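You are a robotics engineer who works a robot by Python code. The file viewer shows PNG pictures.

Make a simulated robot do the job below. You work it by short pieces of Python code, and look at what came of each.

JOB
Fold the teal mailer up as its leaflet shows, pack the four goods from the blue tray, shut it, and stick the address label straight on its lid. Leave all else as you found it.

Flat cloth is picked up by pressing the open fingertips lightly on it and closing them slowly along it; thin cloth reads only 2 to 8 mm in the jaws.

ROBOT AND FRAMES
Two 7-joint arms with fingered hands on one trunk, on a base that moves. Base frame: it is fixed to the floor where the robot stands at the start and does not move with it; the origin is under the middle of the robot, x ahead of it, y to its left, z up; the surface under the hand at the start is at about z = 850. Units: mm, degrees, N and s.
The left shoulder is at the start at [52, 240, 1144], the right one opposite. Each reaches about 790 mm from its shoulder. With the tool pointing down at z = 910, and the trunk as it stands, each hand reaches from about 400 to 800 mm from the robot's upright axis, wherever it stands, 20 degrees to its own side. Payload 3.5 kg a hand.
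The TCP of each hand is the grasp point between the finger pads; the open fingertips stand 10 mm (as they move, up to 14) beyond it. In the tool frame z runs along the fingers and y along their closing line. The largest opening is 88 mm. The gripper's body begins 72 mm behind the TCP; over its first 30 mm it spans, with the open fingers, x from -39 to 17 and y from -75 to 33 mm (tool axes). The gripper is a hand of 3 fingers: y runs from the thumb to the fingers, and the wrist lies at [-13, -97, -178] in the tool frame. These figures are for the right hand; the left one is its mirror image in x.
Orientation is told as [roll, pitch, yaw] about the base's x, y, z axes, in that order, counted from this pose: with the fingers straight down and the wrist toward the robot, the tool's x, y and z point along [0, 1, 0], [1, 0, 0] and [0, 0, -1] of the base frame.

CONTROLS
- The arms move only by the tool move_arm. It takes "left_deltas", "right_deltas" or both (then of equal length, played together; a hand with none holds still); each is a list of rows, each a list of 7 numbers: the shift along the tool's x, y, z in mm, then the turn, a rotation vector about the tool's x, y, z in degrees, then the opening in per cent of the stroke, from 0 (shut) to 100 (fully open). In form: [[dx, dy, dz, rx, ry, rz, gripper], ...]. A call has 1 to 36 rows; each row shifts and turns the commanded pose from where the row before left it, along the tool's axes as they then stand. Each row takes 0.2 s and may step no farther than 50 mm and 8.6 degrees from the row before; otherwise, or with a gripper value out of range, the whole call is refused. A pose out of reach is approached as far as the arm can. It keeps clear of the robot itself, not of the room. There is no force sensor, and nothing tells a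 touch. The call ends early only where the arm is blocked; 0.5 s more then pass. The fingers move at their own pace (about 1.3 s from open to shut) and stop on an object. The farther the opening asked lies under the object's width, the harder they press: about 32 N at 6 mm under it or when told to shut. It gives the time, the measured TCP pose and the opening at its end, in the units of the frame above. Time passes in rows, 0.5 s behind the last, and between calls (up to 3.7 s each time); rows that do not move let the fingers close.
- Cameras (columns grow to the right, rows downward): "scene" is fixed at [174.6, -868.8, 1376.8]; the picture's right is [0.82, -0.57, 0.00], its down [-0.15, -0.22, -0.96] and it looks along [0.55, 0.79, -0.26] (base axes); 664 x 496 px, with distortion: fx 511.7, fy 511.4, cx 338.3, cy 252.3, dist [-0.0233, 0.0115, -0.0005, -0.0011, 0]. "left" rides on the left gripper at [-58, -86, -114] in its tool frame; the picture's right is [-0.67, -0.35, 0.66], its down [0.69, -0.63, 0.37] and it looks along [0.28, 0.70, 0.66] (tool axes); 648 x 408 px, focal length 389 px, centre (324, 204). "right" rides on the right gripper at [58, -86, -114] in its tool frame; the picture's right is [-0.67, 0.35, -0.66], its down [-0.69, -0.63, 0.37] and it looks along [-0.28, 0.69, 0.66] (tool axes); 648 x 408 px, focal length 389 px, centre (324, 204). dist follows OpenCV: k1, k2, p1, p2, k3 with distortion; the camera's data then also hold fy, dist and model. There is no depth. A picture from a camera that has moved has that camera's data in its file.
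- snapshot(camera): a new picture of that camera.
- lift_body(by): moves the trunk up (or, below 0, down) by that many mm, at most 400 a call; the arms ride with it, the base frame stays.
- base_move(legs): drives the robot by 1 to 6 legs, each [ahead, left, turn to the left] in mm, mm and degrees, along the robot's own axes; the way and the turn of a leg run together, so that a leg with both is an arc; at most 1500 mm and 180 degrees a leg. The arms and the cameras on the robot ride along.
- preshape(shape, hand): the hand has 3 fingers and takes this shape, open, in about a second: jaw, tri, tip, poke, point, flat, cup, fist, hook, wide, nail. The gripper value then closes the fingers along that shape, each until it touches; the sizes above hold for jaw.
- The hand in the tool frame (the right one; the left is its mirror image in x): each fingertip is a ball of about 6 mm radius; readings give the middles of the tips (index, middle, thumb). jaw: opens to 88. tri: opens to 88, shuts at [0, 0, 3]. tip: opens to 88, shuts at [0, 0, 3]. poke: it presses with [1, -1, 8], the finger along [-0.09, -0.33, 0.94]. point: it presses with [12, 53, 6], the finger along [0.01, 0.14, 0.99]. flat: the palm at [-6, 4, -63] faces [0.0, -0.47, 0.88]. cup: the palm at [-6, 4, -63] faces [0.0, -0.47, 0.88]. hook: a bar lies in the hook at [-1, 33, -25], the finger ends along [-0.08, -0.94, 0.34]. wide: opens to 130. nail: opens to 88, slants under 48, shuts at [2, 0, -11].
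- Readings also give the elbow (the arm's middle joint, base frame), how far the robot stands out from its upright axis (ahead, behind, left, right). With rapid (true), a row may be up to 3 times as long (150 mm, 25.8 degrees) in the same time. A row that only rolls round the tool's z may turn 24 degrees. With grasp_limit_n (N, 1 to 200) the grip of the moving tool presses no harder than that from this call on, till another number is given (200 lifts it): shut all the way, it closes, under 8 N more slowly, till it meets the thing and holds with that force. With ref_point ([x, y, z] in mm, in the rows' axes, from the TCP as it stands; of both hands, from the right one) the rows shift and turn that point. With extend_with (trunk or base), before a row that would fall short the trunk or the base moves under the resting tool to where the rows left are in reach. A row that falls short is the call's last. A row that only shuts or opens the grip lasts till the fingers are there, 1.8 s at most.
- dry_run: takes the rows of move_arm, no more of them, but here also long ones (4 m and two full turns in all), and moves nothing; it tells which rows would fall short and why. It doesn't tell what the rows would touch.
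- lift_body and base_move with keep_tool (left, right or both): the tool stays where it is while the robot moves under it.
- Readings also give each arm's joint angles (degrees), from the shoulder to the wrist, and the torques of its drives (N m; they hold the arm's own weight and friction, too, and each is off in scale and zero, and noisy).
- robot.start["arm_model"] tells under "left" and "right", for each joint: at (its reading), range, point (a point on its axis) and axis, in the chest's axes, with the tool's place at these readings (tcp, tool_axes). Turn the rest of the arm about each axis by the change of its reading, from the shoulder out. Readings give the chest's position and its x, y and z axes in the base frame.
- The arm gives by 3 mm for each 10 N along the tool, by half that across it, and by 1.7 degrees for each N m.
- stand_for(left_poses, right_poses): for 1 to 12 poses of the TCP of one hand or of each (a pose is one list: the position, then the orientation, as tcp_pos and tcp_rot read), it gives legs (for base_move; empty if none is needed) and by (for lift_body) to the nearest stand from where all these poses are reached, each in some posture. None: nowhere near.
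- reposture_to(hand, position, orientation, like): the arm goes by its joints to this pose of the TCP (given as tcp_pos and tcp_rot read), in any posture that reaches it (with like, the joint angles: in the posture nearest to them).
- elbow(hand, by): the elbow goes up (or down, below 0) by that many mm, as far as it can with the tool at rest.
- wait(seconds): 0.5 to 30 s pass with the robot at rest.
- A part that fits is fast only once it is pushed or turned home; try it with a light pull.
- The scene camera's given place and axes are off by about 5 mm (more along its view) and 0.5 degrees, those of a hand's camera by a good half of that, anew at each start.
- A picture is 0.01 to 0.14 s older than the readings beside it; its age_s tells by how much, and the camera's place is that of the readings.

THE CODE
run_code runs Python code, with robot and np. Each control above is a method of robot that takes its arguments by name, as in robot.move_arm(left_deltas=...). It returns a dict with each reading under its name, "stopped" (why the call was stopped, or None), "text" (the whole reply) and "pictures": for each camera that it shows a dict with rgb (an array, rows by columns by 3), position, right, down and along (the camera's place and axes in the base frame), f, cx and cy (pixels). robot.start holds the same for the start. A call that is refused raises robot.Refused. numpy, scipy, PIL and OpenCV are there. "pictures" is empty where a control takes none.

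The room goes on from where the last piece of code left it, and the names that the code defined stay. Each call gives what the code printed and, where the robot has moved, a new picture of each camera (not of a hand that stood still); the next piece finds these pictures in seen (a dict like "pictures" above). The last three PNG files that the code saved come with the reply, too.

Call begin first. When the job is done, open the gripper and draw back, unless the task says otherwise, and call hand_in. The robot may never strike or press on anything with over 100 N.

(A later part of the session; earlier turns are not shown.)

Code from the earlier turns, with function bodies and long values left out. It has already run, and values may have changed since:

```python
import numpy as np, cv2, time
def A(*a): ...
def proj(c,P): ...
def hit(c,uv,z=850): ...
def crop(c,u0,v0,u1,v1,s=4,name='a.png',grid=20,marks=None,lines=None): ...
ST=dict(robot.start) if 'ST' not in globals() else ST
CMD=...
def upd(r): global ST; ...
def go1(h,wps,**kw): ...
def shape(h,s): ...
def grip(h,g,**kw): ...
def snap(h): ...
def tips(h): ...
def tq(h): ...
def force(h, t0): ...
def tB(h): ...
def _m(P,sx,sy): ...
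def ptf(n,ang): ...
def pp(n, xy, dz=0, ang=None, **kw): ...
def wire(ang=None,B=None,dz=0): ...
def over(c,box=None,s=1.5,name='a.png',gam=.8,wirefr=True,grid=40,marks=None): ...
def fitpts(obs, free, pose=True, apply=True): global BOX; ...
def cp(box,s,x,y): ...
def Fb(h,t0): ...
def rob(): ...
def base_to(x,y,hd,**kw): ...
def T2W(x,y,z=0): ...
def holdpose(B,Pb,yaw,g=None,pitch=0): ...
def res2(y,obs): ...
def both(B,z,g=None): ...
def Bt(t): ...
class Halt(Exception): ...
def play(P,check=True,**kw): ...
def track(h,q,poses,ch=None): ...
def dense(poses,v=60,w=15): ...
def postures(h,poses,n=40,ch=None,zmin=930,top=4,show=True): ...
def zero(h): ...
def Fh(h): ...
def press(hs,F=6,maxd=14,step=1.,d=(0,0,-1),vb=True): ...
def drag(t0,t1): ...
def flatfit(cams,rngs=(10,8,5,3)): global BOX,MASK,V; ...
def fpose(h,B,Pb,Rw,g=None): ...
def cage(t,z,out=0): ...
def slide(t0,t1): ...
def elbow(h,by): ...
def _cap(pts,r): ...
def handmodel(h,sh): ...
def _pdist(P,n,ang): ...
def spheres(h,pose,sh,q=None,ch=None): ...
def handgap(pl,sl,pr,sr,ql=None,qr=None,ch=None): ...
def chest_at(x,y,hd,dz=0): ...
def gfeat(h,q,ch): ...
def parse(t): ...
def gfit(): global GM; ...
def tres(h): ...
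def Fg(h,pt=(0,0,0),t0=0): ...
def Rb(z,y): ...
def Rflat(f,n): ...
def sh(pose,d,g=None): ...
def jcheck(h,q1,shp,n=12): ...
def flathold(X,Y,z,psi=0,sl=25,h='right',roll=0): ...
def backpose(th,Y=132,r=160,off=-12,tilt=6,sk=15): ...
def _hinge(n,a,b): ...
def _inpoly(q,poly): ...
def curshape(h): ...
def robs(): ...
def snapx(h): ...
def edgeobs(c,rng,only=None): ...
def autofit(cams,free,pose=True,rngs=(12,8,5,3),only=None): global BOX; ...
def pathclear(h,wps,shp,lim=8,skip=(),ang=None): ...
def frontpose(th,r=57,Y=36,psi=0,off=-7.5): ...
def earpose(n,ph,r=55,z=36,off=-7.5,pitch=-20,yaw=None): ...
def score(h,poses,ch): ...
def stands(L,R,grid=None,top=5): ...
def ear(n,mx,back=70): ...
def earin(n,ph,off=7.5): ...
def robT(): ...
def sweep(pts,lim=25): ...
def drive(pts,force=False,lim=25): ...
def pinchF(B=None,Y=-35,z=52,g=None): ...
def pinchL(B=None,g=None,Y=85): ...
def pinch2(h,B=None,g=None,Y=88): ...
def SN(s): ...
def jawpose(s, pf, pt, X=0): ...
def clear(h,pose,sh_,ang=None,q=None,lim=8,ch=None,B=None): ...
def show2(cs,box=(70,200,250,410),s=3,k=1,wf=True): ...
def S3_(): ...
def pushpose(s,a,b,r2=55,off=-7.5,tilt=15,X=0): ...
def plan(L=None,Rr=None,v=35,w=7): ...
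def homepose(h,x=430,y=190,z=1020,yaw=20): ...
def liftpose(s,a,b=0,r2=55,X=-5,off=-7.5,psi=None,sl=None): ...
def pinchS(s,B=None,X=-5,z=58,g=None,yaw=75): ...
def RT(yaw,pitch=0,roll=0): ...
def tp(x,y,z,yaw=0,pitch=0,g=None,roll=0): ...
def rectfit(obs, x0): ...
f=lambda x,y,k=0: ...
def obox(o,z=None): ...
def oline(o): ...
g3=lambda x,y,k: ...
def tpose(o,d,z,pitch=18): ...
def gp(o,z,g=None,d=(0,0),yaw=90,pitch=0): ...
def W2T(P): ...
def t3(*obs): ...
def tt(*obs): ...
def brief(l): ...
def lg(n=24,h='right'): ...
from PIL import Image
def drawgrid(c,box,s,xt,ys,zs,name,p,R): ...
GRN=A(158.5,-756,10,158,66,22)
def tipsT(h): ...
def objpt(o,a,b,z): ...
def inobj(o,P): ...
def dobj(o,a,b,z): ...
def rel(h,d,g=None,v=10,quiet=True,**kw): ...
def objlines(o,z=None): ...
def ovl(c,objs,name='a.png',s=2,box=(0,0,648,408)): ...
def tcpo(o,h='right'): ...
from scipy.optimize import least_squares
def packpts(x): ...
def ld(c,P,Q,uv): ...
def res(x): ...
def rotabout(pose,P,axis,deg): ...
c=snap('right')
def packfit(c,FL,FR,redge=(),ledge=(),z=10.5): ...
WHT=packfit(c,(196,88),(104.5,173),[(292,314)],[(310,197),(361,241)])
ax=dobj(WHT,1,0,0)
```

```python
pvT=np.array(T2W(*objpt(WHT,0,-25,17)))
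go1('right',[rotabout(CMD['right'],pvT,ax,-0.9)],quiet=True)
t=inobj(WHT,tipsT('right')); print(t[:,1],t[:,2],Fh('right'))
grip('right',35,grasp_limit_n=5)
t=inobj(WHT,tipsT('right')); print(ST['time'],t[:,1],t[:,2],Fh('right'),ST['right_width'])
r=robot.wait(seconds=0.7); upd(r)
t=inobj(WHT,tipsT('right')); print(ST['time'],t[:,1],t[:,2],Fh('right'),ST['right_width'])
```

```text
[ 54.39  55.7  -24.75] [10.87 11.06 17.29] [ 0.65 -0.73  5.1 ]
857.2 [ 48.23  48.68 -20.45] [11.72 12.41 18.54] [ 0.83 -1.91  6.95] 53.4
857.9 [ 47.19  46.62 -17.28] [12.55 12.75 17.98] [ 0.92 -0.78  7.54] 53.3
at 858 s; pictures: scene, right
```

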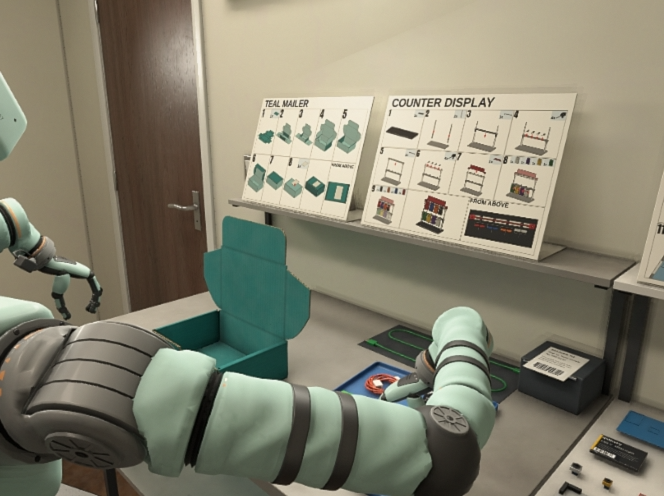

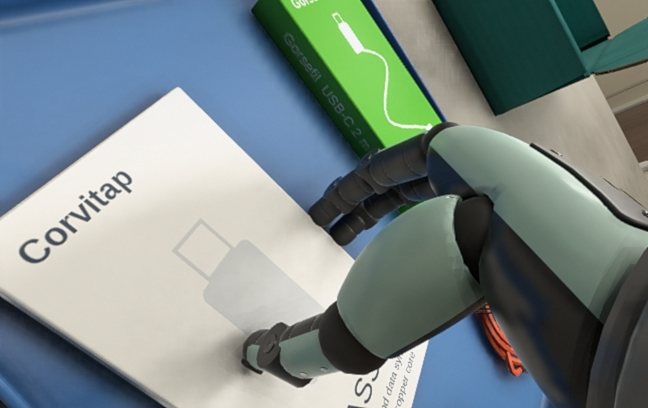

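```python
pvT=np.array(T2W(*objpt(WHT,0,-17,17)))
go1('right',[rotabout(CMD['right'],pvT,ax,-2.2)],quiet=True)
t=inobj(WHT,tipsT('right')); print(ST['time'],t[:,1],t[:,2],Fh('right'),ST['right_width'])
ca=snap('right')
pvR=np.array(T2W(*objpt(WHT,0,-40,4)))
go1('right',[rotabout(CMD['right'],pvR,ax,a) for a in (2,4,6)],v=5,w=2.1,quiet=True)
t=inobj(WHT,tipsT('right')); print(ST['time'],t[:,1],t[:,2],Fh('right'),ST['right_width'])
cb=snap('right')
Image.fromarray(np.hstack([ca['rgb'],cb['rgb']])).save('a.png')
```

```text
858.5 [ 47.48  46.89 -15.91] [10.56 10.8  17.82] [-0.46  0.3   6.89] 52.3
859.5 [ 41.68  43.88 -12.31] [18.38 18.56 19.89] [ 0.59 -0.96  4.58] 42.8
at 859 s; pictures: scene, right, a.png
```

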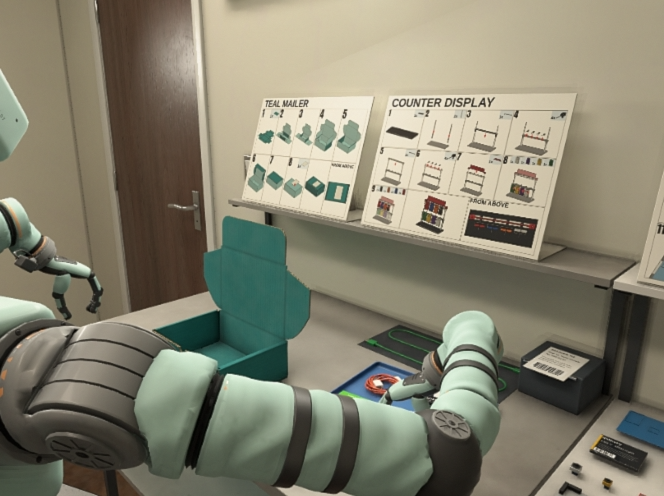

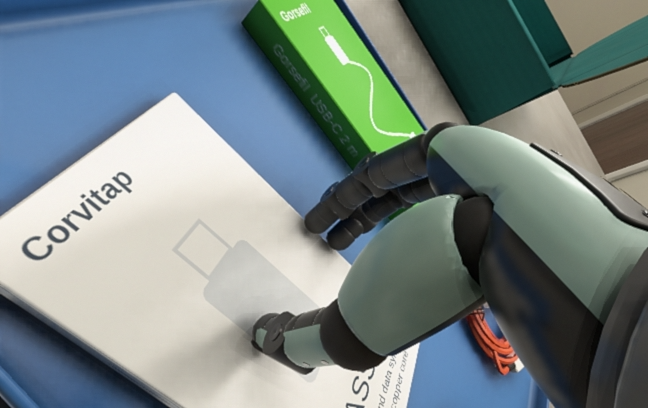

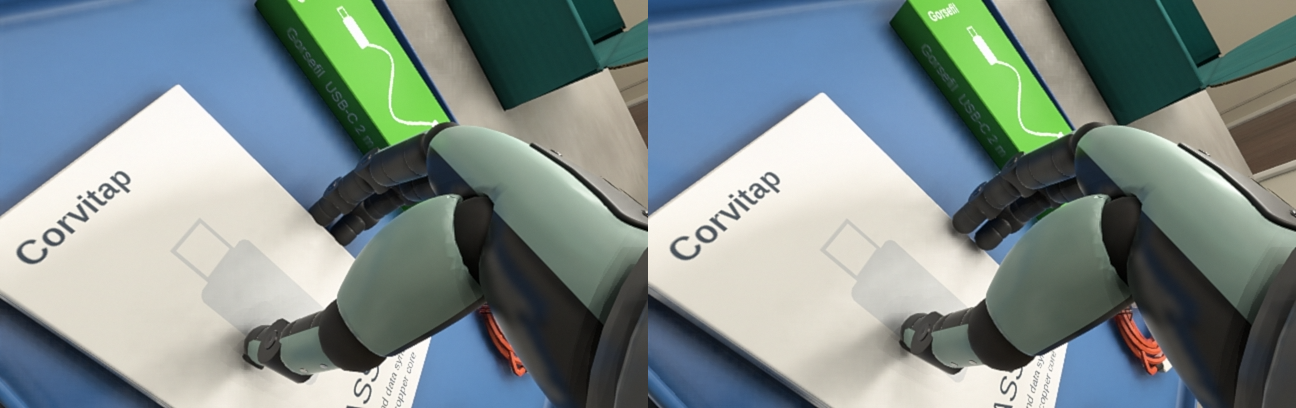

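```python
rel('right',A(0,0,14),v=14)
go1('right',[gp(WHT,40,61,(0,-7.5),90,-5.5),gp(WHT,28,61,(0,-7.5),90,-5.5)],v=15,quiet=True,grasp_limit_n=40)
r=robot.wait(seconds=0.5); upd(r)
t=inobj(WHT,tipsT('right')); print(t,ST['right_width'],tcpo(WHT))
c=snap('right'); ovl(c,[objlines(WHT),objlines(GRN)])
```

```text
[[ -6.7   39.71  27.09]
 [  9.1   38.98  27.62]
 [ -0.59 -52.38  20.61]] 80.3 [-0.35 -6.49 27.3 ]
at 862 s; pictures: scene, right, a.png
```

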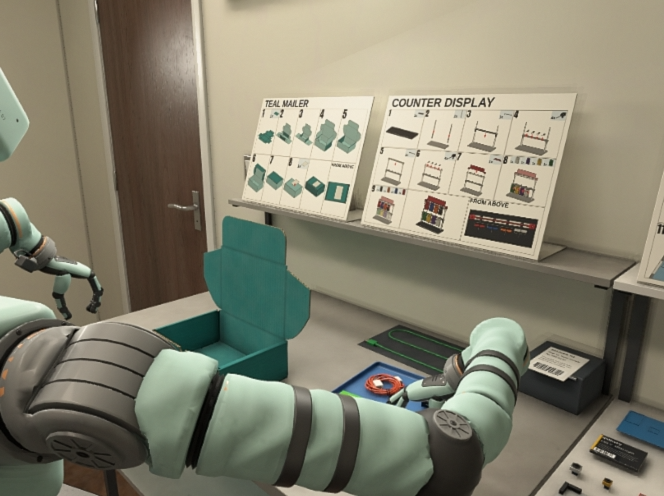

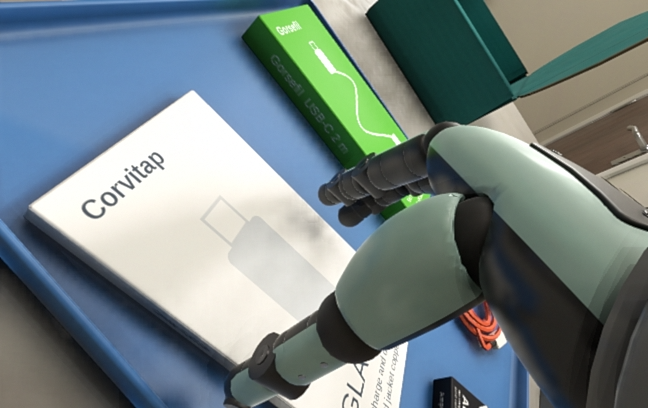

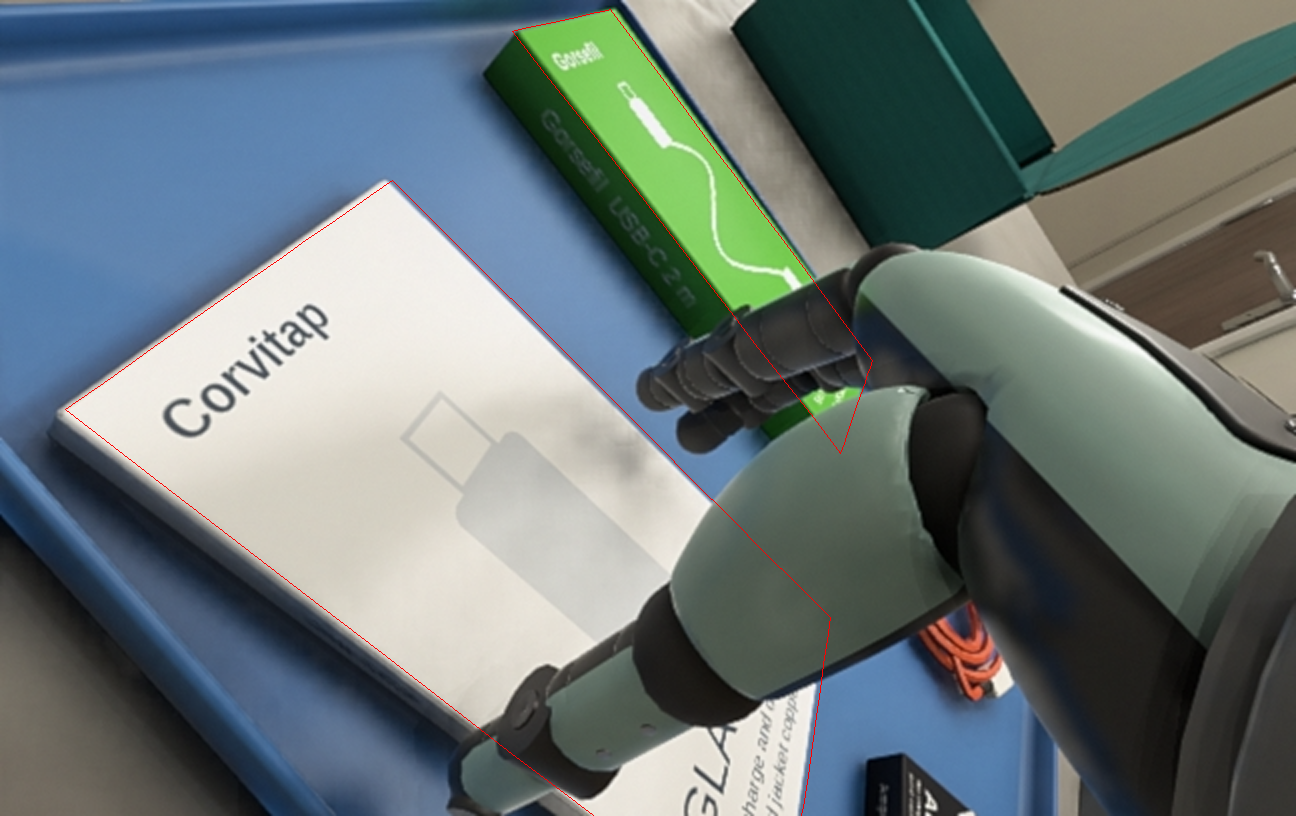

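```python
rel('right',dobj(WHT,0,-2,-7),v=5)
zero('right')
for i in range(8):
    rel('right',A(0,0,-1.2),v=5)
    t=inobj(WHT,tipsT('right')); F=Fh('right'); print(t[:,1],t[:,2],F)
    if abs(F[2])>5.5: break
grip('right',40,grasp_limit_n=4)
t=inobj(WHT,tipsT('right')); print(ST['time'],t[:,1],t[:,2],Fh('right'),ST['right_width'])
ca=snap('right')
pvL=np.array(T2W(*objpt(WHT,0,41,4)))
go1('right',[rotabout(CMD['right'],pvL,ax,-a) for a in (2,4,6)],v=5,w=2.1,quiet=True)
t=inobj(WHT,tipsT('right')); print(ST['time'],t[:,1],t[:,2],Fh('right'),ST['right_width'])
cb=snap('right')
Image.fromarray(np.hstack([ca['rgb'],cb['rgb']])).save('a.png')
```

```text
[ 37.56  36.83 -54.53] [19.49 20.02 13.01] [-0.1  -0.02  0.01]
[ 37.61  36.88 -54.47] [19.09 19.62 12.61] [-0.1  -0.1   0.29]
[ 36.59  35.86 -55.49] [18.09 18.62 11.61] [-0.13 -0.    0.09]
[ 36.6   35.86 -55.49] [17.78 18.34 11.31] [0.62 0.06 0.66]
[ 37.5   36.73 -53.61] [16.83 17.41 10.45] [ 0.37 -0.47  3.2 ]
[ 37.75  36.98 -53.34] [16.49 17.07  9.79] [ 0.64 -1.25  5.53]
866.4 [ 26.2   27.71 -50.54] [17.87 18.77 11.43] [0.4  0.8  5.63] 63.5
867.5 [ 26.2   29.01 -37.  ] [19.28 19.8  19.71] [-0.64  1.05  3.06] 54.0
at 867 s; pictures: scene, right, a.png
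```

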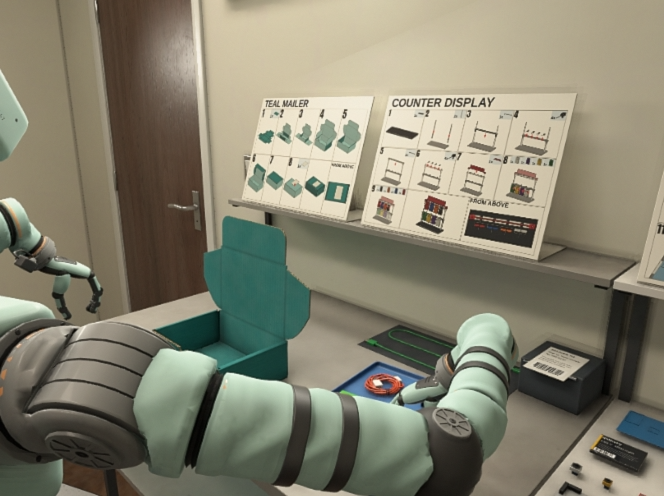

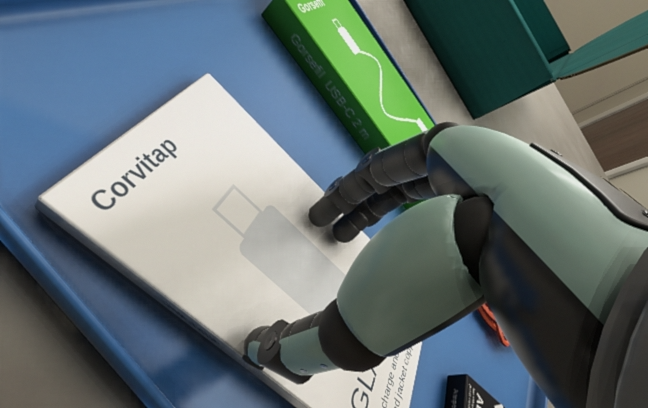

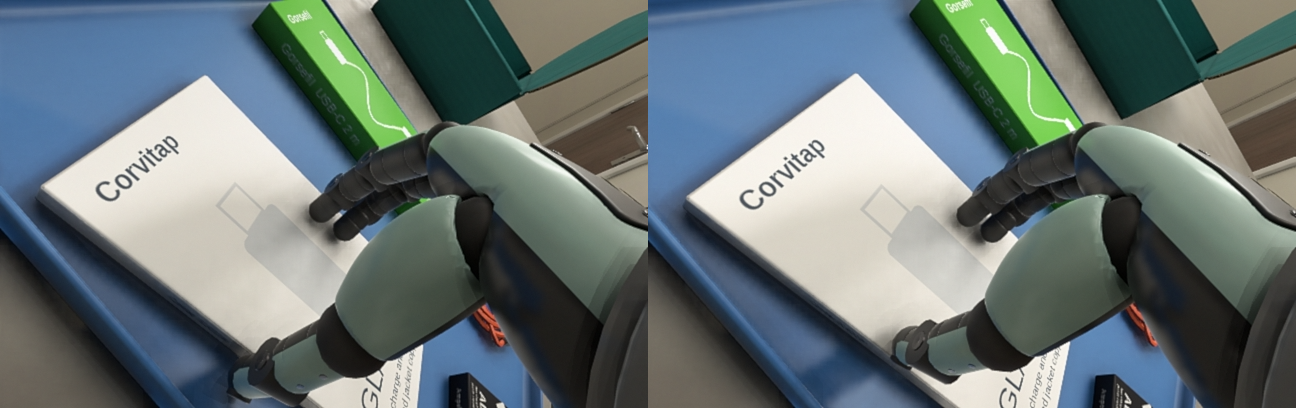

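```python
rel('right',A(0,0,15),v=15)
go1('right',[gp(WHT,70,None,(0,0),80,0)],v=25,quiet=True,grasp_limit_n=40)
shape('right','nail')
grip('right',50)
r=robot.wait(seconds=0.5); upd(r); print(ST['right_width'],ST['right_fingertips'])
ca=snap('right')
grip('right',25)
r=robot.wait(seconds=0.5); upd(r); print(ST['right_width'],ST['right_fingertips'])
cb=snap('right')
crop(ca,220,110,500,400,4,'a.png');crop(cb,220,110,500,400,4,'b.png')
```

```text
43.5 [[0.2, 28.0, -9.8], [-6.4, -2.6, -39.5], [1.1, -29.3, -11.2]]
21.9 [[1.0, 17.2, -9.9], [-7.9, -2.7, -39.4], [1.2, -18.2, -12.2]]
at 874 s; pictures: scene, right, a.png, b.png
```

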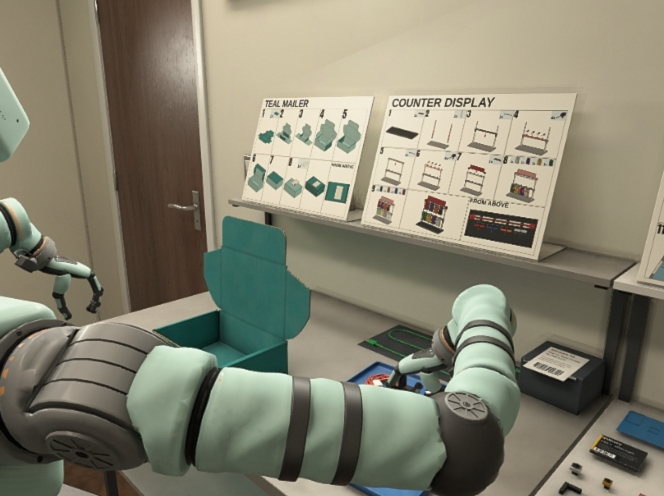

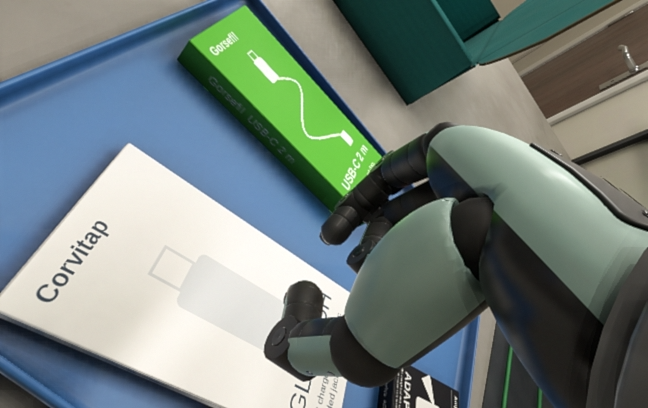

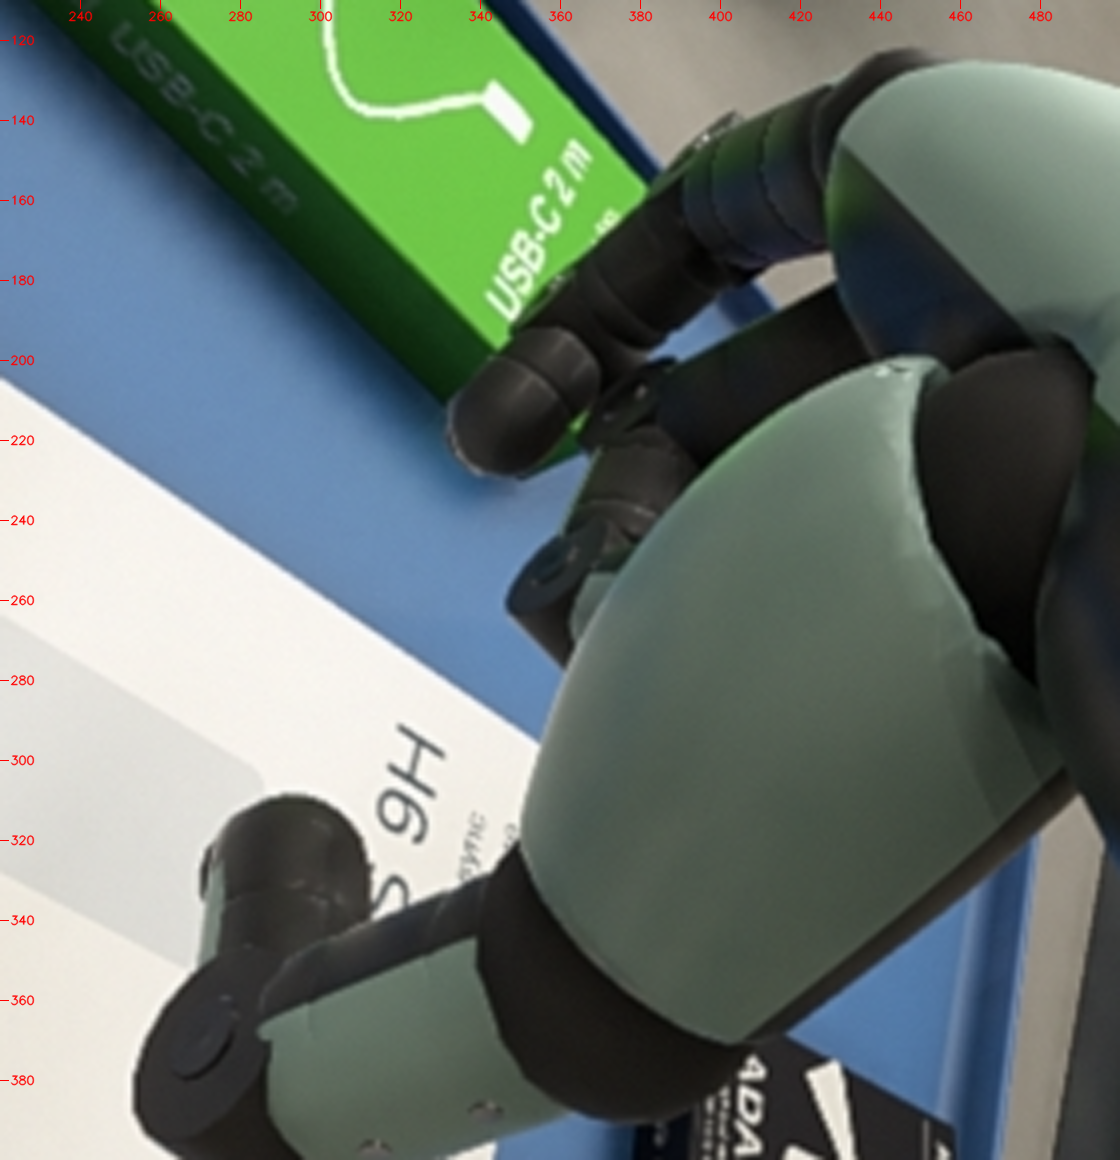

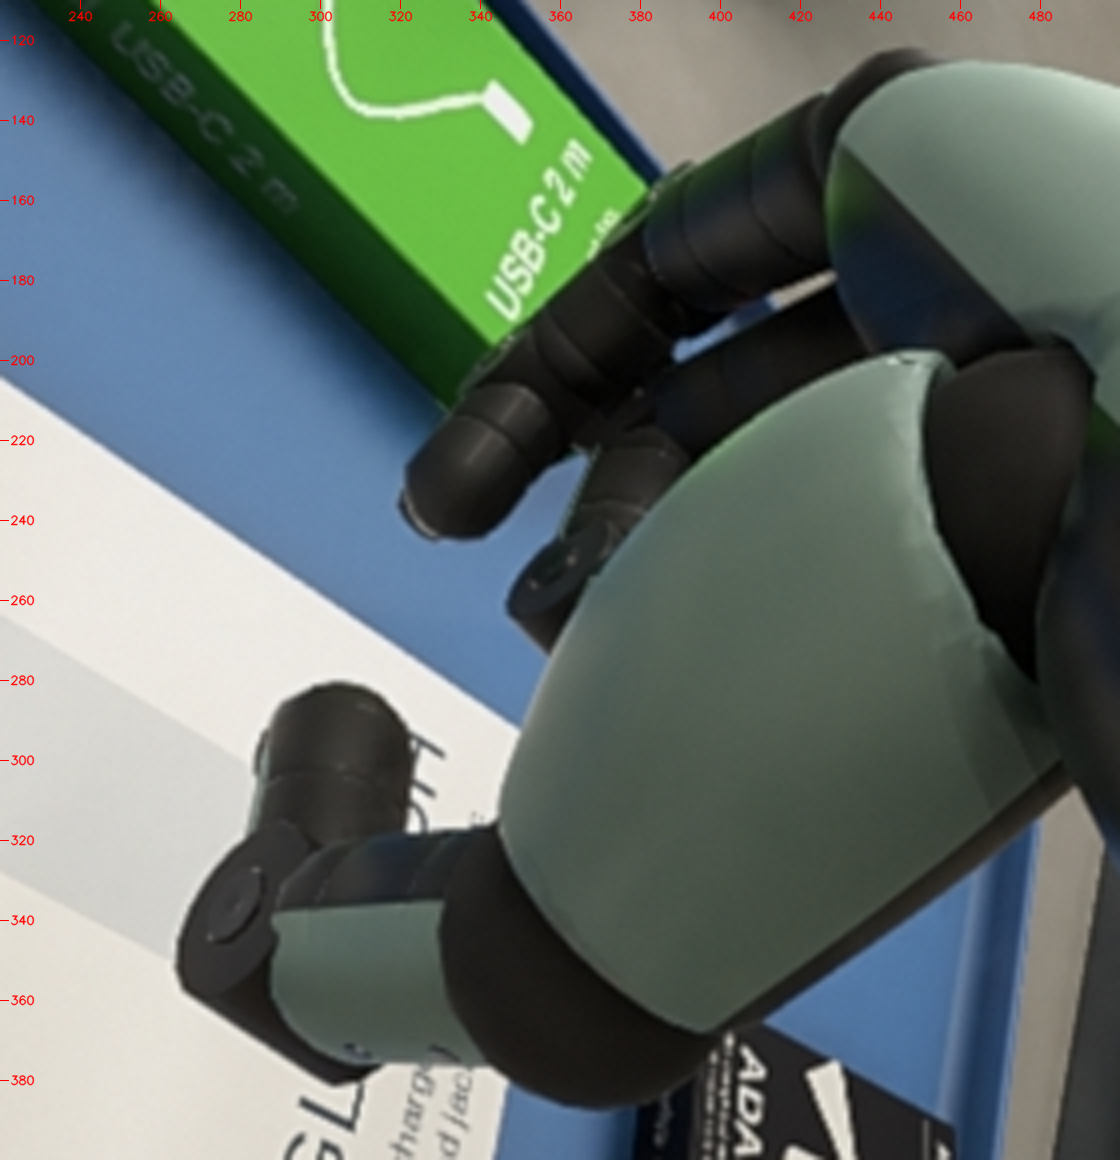

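```python
shape('right','wide')
go1('right',[gp(WHT,60,74,(0,-20),88,-1.5)],v=25,quiet=True,grasp_limit_n=40)
c=snap('right'); crop(c,0,0,648,408,2,'a.png')
```

```text
at 876 s; pictures: scene, right, a.png
```

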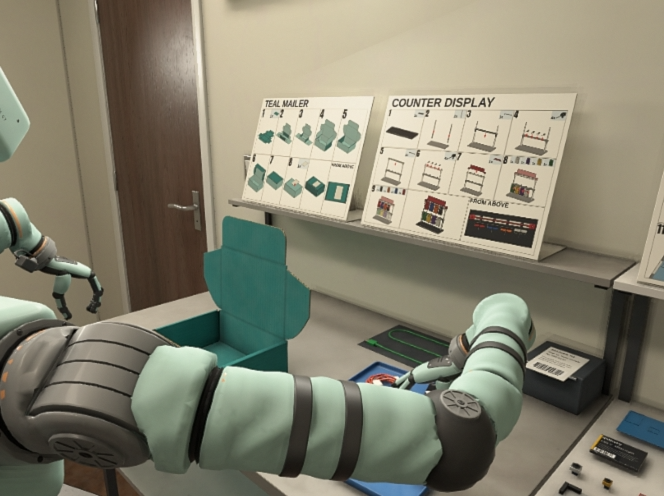

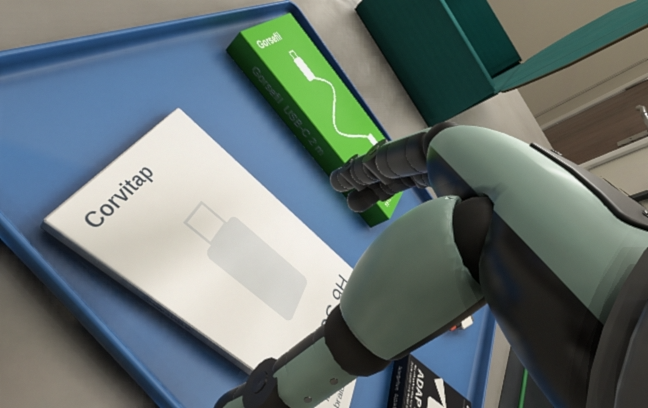

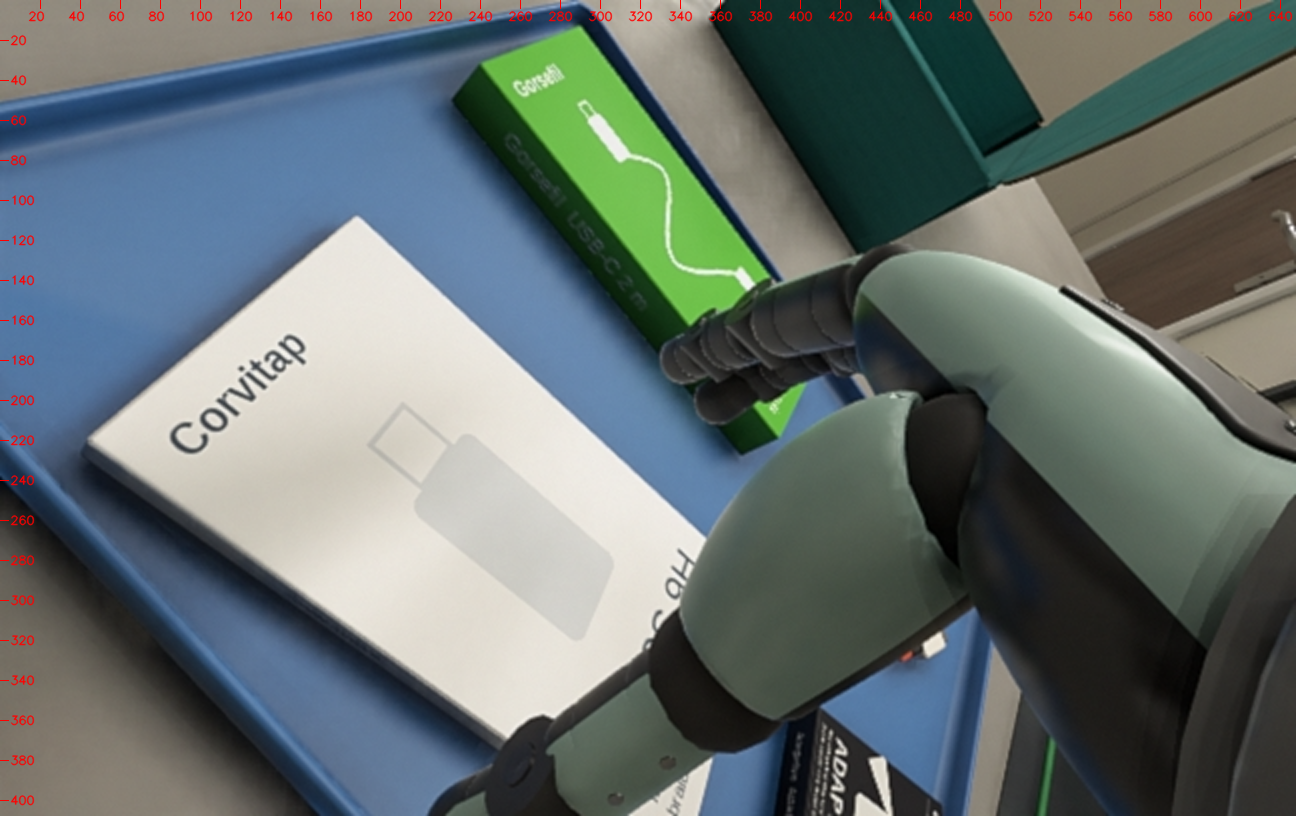

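```python
WHT=packfit(c,(178.5,107.5),(43.5,220),[(250,369)],[(352,268)])
ax=dobj(WHT,1,0,0)
go1('right',[gp(WHT,40,73,(-1,0),90,-1.0),gp(WHT,22,73,(-1,0),90,-1.0)],v=20,quiet=True)
t=tcpo(WHT); rel('right',dobj(WHT,0,-t[1],13.5-t[2]),v=5)
zero('right')
for i in range(8):
    rel('right',A(0,0,-1.3),v=5)
    t=inobj(WHT,tipsT('right')); F=Fh('right'); print(tcpo(WHT),t[:,1],t[:,2],F)
    if abs(F[2])>2.5: break
grip('right',55,grasp_limit_n=10)
t=inobj(WHT,tipsT('right')); print(ST['time'],t[:,1],t[:,2],Fh('right'),ST['right_width'])
r=robot.wait(seconds=0.6); upd(r)
t=inobj(WHT,tipsT('right')); print(ST['time'],t[:,1],t[:,2],Fh('right'),ST['right_width'])
ca=snap('right')
pvT=tips('right')[2].copy()
go1('right',[rotabout(CMD['right'],pvT,ax,a) for a in (2,4,6,8)],v=5,w=2.1,quiet=True,grasp_limit_n=6)
t=inobj(WHT,tipsT('right')); print(ST['time'],t[:,1],t[:,2],Fh('right'),ST['right_width'])
cb=snap('right')
Image.fromarray(np.hstack([ca['rgb'],cb['rgb']])).save('a.png')
```

```text
[ 208.74 -879.11   18.3 ] [ 0.1  0.7 -0.4 -0.1  0.6 -0.2]
[-1.66  1.05 12.1 ] [ 54.26  54.82 -53.55] [13.12 12.1  12.24] [ 0.44  0.06 -0.08]
[-1.76  0.88 11.2 ] [ 54.09  54.65 -53.73] [12.22 11.2  11.34] [ 0.14 -0.05  0.21]
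[-1.08  0.26  8.9 ] [ 53.47  54.03 -54.35] [9.92 8.9  9.04] [ 0.6  -0.13  0.91]
[-1.76  0.07  8.7 ] [ 53.27  53.86 -53.45] [9.98 9.01 9.67] [ 1.09 -0.26  3.8 ]
880.7 [ 50.35  52.15 -45.95] [10.83 10.09  9.53] [ 1.54 -0.57  7.73] 87.7
881.3 [ 50.29  51.14 -46.83] [10.22  9.84 10.03] [ 0.71 -0.6   7.99] 83.7
882.5 [ 41.82  46.23 -42.5 ] [18.   21.29  8.62] [ 1.73 -3.39  5.73] 82.1
at 883 s; pictures: scene, right, a.png
```

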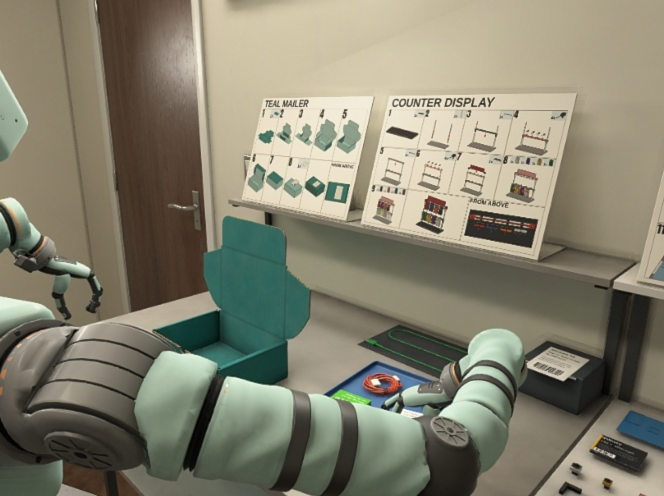

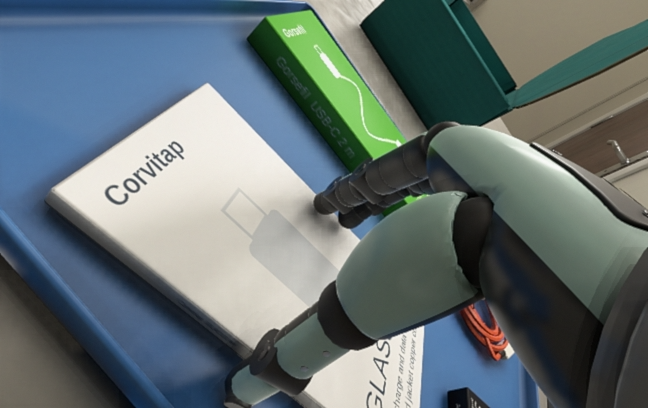

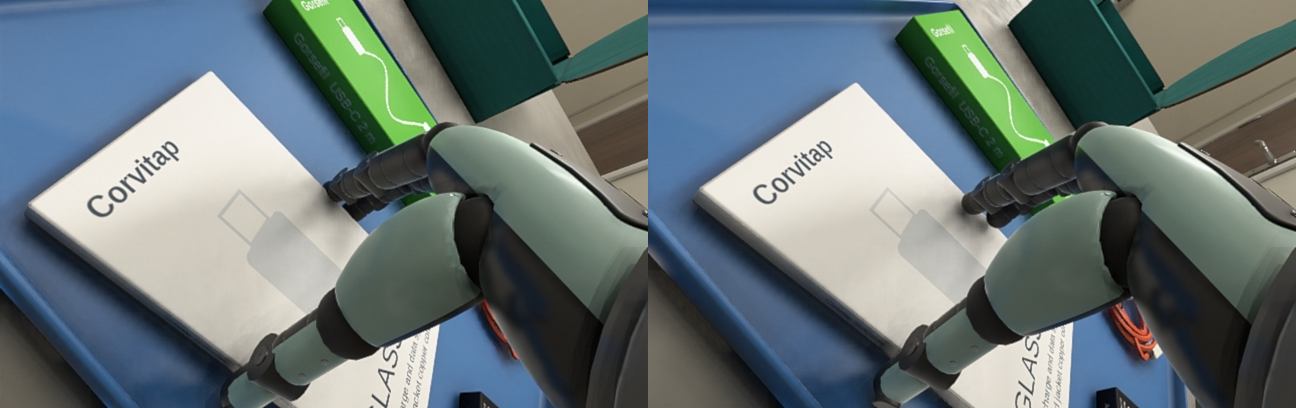

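```python
def st_(): 
    t=inobj(WHT,tipsT('right')); print(ST['time'],t[:,1],t[:,2],Fh('right'),ST['right_width'])
pvT=tips('right')[2].copy()
go1('right',[rotabout(CMD['right'],pvT,ax,-a) for a in (2,4)],v=5,w=2.1,quiet=True)
st_()
grip('right',42,grasp_limit_n=5)
st_()
ca=snap('right')
pvL=np.array(T2W(*objpt(WHT,0,47,6)))
go1('right',[rotabout(CMD['right'],pvL,ax,-a) for a in (2.5,5,7.5,10)],v=6,w=2.6,quiet=True)
st_()
cb=snap('right')
Image.fromarray(np.hstack([ca['rgb'],cb['rgb']])).save('a.png')
```

```text
884.2 [ 40.5   43.43 -36.32] [15.64 18.92  9.15] [ 2.29 -2.1  11.31] 74.7
884.8 [ 40.5   43.43 -37.03] [15.6  18.89 10.22] [ 2.55 -2.22 11.53] 73.7
886.0 [ 42.86  44.03 -28.86] [18.78 19.37 23.71] [-0.37  1.2   9.75] 68.7
at 886 s; pictures: scene, right, a.png
```

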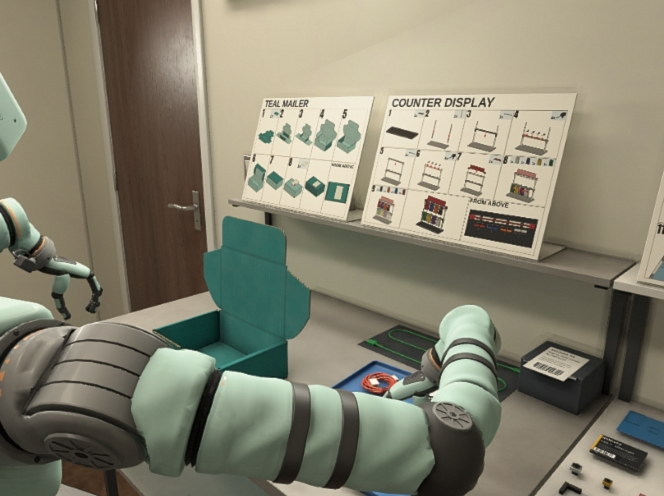

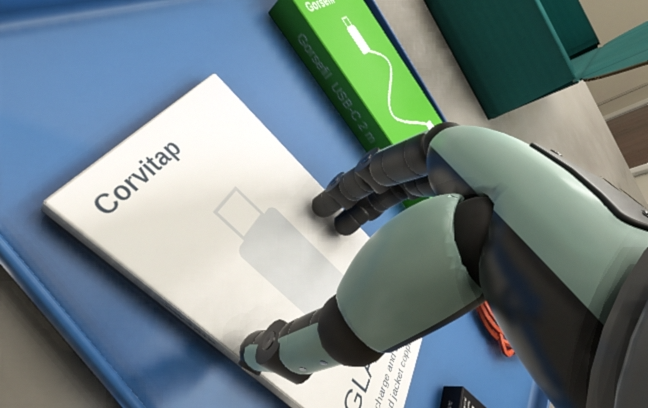

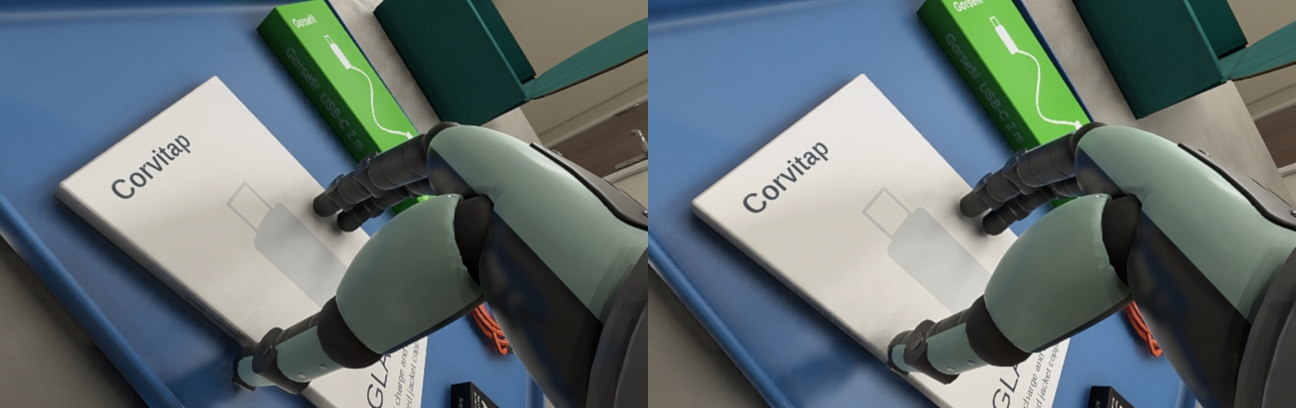

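```python
rel('right',A(0,0,15),v=15)
go1('right',[gp(WHT,100,60,(0,-60),80,0)],v=25,quiet=True,grasp_limit_n=40)
c=snap('right'); crop(c,0,0,648,408,2,'a.png')
```

```text
at 889 s; pictures: scene, right, a.png
```

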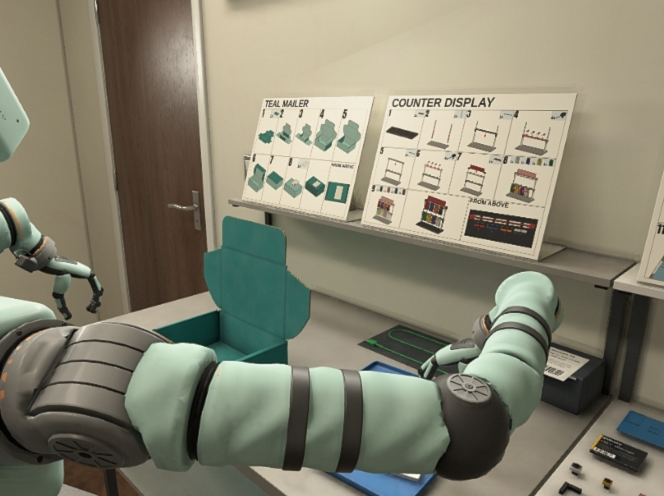

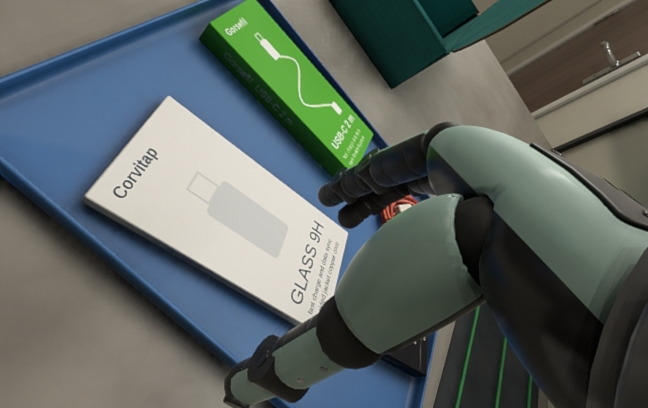

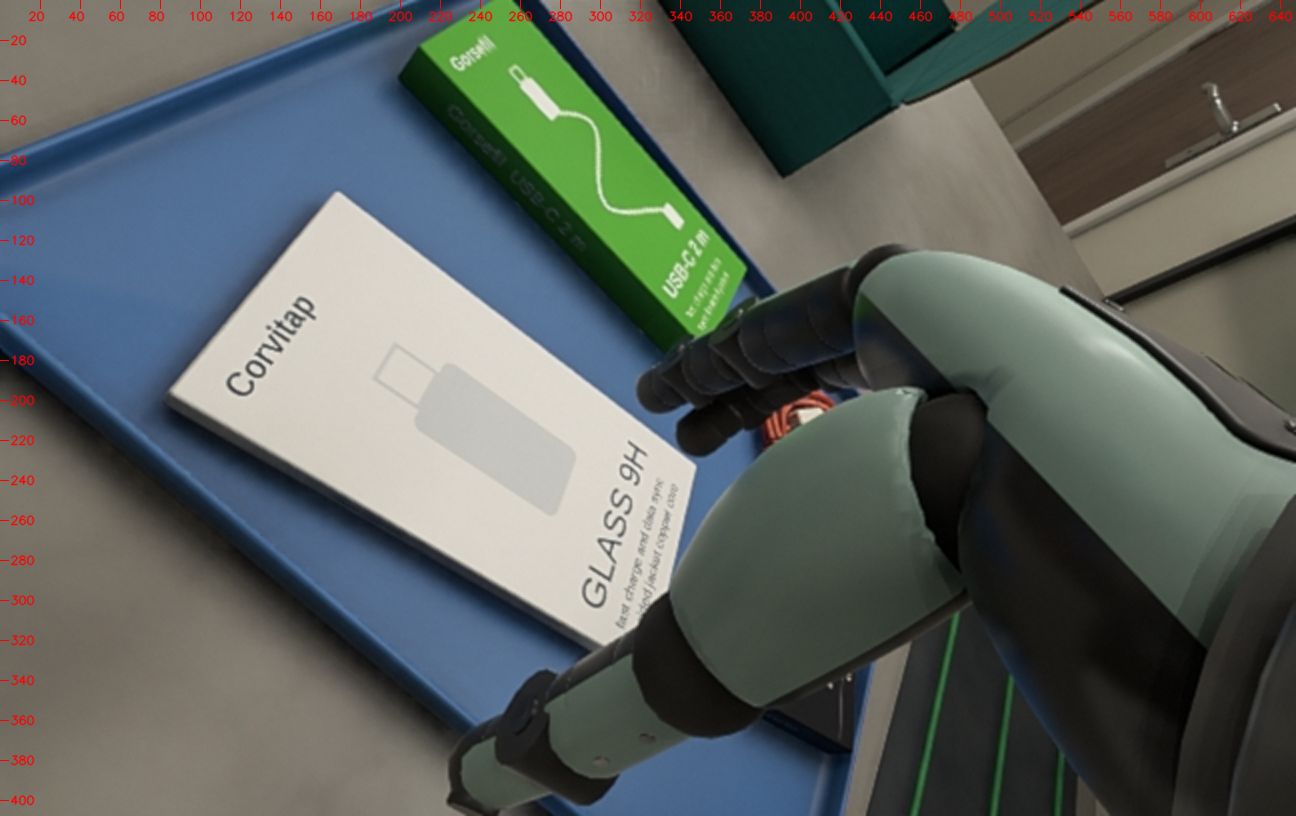

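```python
WHT=packfit(c,(169,95),(84,195),[(302,321)],[(348,232)])
crop(c,0,140,260,400,4,'a.png',grid=10)
print('green',[W2T(hit(c,uv,872)) for uv in [(209.5,22),(373.5,134)]])
```

```text
[ 207.68 -870.86   18.78] [-0.8 -0.3  0.8 -0.2 -0.8  0.3]
green [array([  84.88, -792.17,   22.  ]), array([ 230.9 , -699.52,   22.  ])]
at 889 s; pictures: a.png
```

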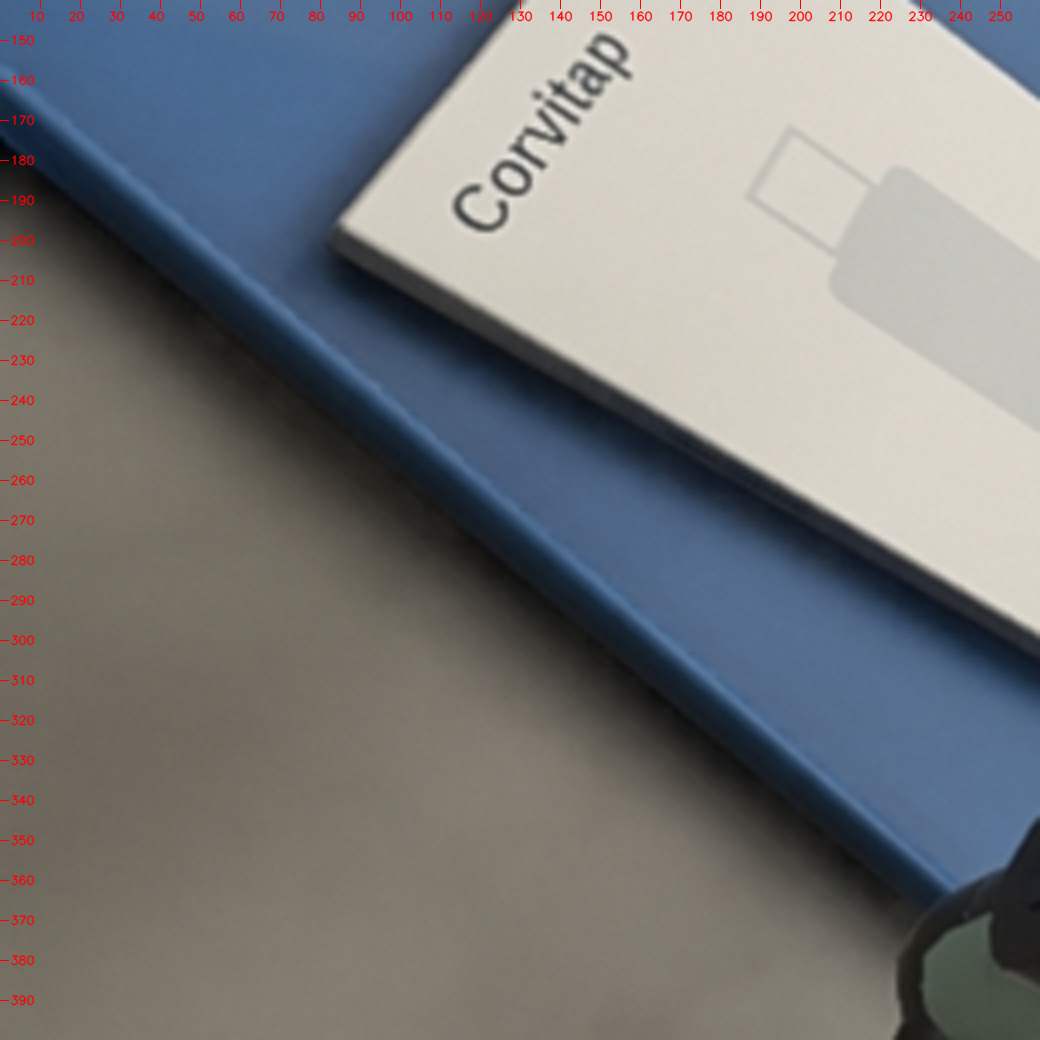

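```python
rp=np.array([W2T(hit(c,uv,865)) for uv in [(0,156),(100,241),(240,361)]]); print(rp)
d=rp[2]-rp[0]; ryaw=np.degrees(np.arctan2(d[1],d[0])); print(ryaw)
# rim frame: origin on the inner top edge at tX=215
k=(215-rp[0,0])/d[0]; RIM=A(215,rp[0,1]+k*d[1],ryaw,0,0,15); print(RIM)
print('pack in rim frame',inobj(RIM,objpt(WHT,0,0,0)),[inobj(RIM,objpt(WHT,a,b,0)).round(0) for a,b in [(-82,-43.6),(82,-43.6),(82,43.6),(-82,43.6),(20,43.6)]])
print('green',inobj(RIM,A(230.9,-699.5,0)),inobj(RIM,A(244,-764,0)), 'adp',inobj(RIM,A(351,-829,0)),'coil',inobj(RIM,A(313,-727,0)))
```

```text
[[ 112.96 -956.02   15.  ]
 [ 167.11 -950.25   15.  ]
 [ 260.36 -940.71   15.  ]]
5.931610815784132
[ 215.   -945.42    5.93    0.      0.     15.  ]
pack in rim frame [ 0.42 74.91  0.  ] [array([-70.,  14.,   0.]), array([90., 51.,  0.]), array([ 71., 136.,   0.]), array([-89.,  99.,   0.]), array([ 10., 122.,   0.])]
green [ 41.23 242.96   0.  ] [ 47.59 177.45   0.  ] adp [147.3  101.74   0.  ] coil [120.05 207.12   0.  ]
at 889 s; pictures: none, as the robot has not moved
```

```python
def rpose(a,b,z,yaw=90,pitch=0,pt=(0,0,0),g=None,roll=0,o=None):
    o=RIM if o is None else o
    R=RT(o[2]+yaw,pitch,roll); return [np.array(T2W(*objpt(o,a,b,z)))-R@np.array(pt,float),R,g]
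FP=(-2,43,3.3)
go1('right',[rpose(22,138,55,90,9,FP,56),rpose(22,138,25,90,9,FP,56)],v=25,quiet=True)
t=inobj(RIM,tipsT('right')); print(t)
zero('right')
rel('right',dobj(RIM,0,0,12-t[:2,2].mean()),v=5)
t=inobj(RIM,tipsT('right')); print(t,Fh('right'))
rel('right',dobj(RIM,0,115-t[:2,1].mean(),min(0,11.8-t[:2,2].mean())),v=6)
t=inobj(RIM,tipsT('right')); print(t,Fh('right'))
rel('right',dobj(RIM,0,94-t[:2,1].mean(),11.8-t[:2,2].mean()),v=5)
t=inobj(RIM,tipsT('right')); print(t,Fh('right'))
```

```text
[[ 12.56 141.7   23.8 ]
 [ 26.16 141.35  25.4 ]
 [ 17.83  52.53  38.68]]
[[ 13.11 141.42  10.9 ]
 [ 26.7  141.08  12.5 ]
 [ 18.37  52.26  25.78]] [-0.02  0.06  0.55]
[[ 13.15 114.89  11.2 ]
 [ 27.35 114.99  12.43]
 [ 18.42  25.72  26.08]] [ 0.35  0.35 -0.22]
[[14.2  94.54  9.69]
 [28.4  94.64 10.94]
 [19.47  5.37 24.58]] [ 0.89  0.74 -0.25]
at 894 s; pictures: scene, right
```

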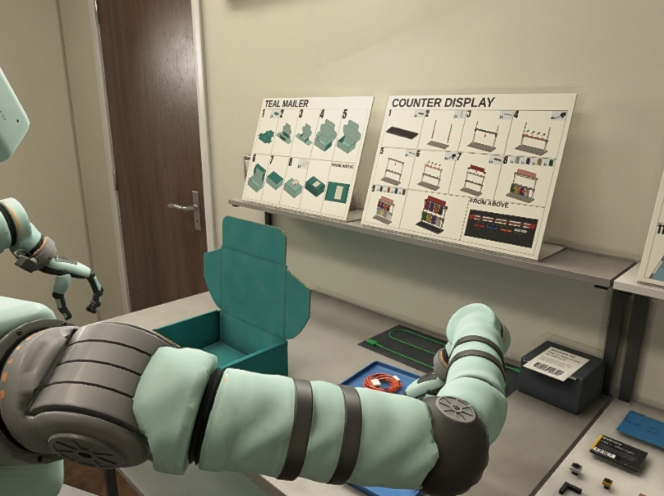

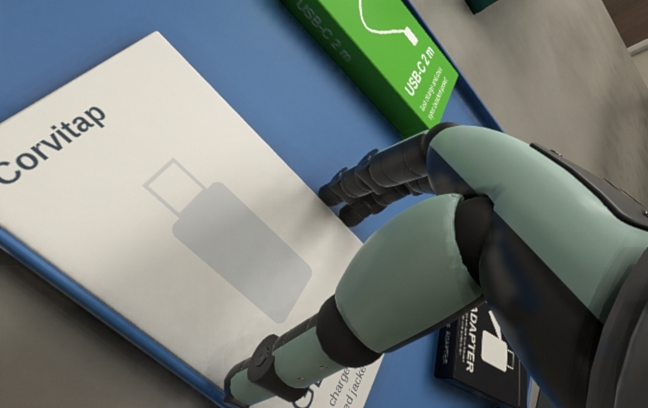

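```python
rel('right',dobj(RIM,0,5,4),v=8)
go1('right',[[CMD['right'][0]+A(0,0,40),None,None],rpose(-10,60,150,75,0,g=62)],v=30,quiet=True)
c=snap('right'); crop(c,0,0,648,408,2,'a.png')
```

```text
at 896 s; pictures: scene, right, a.png
```

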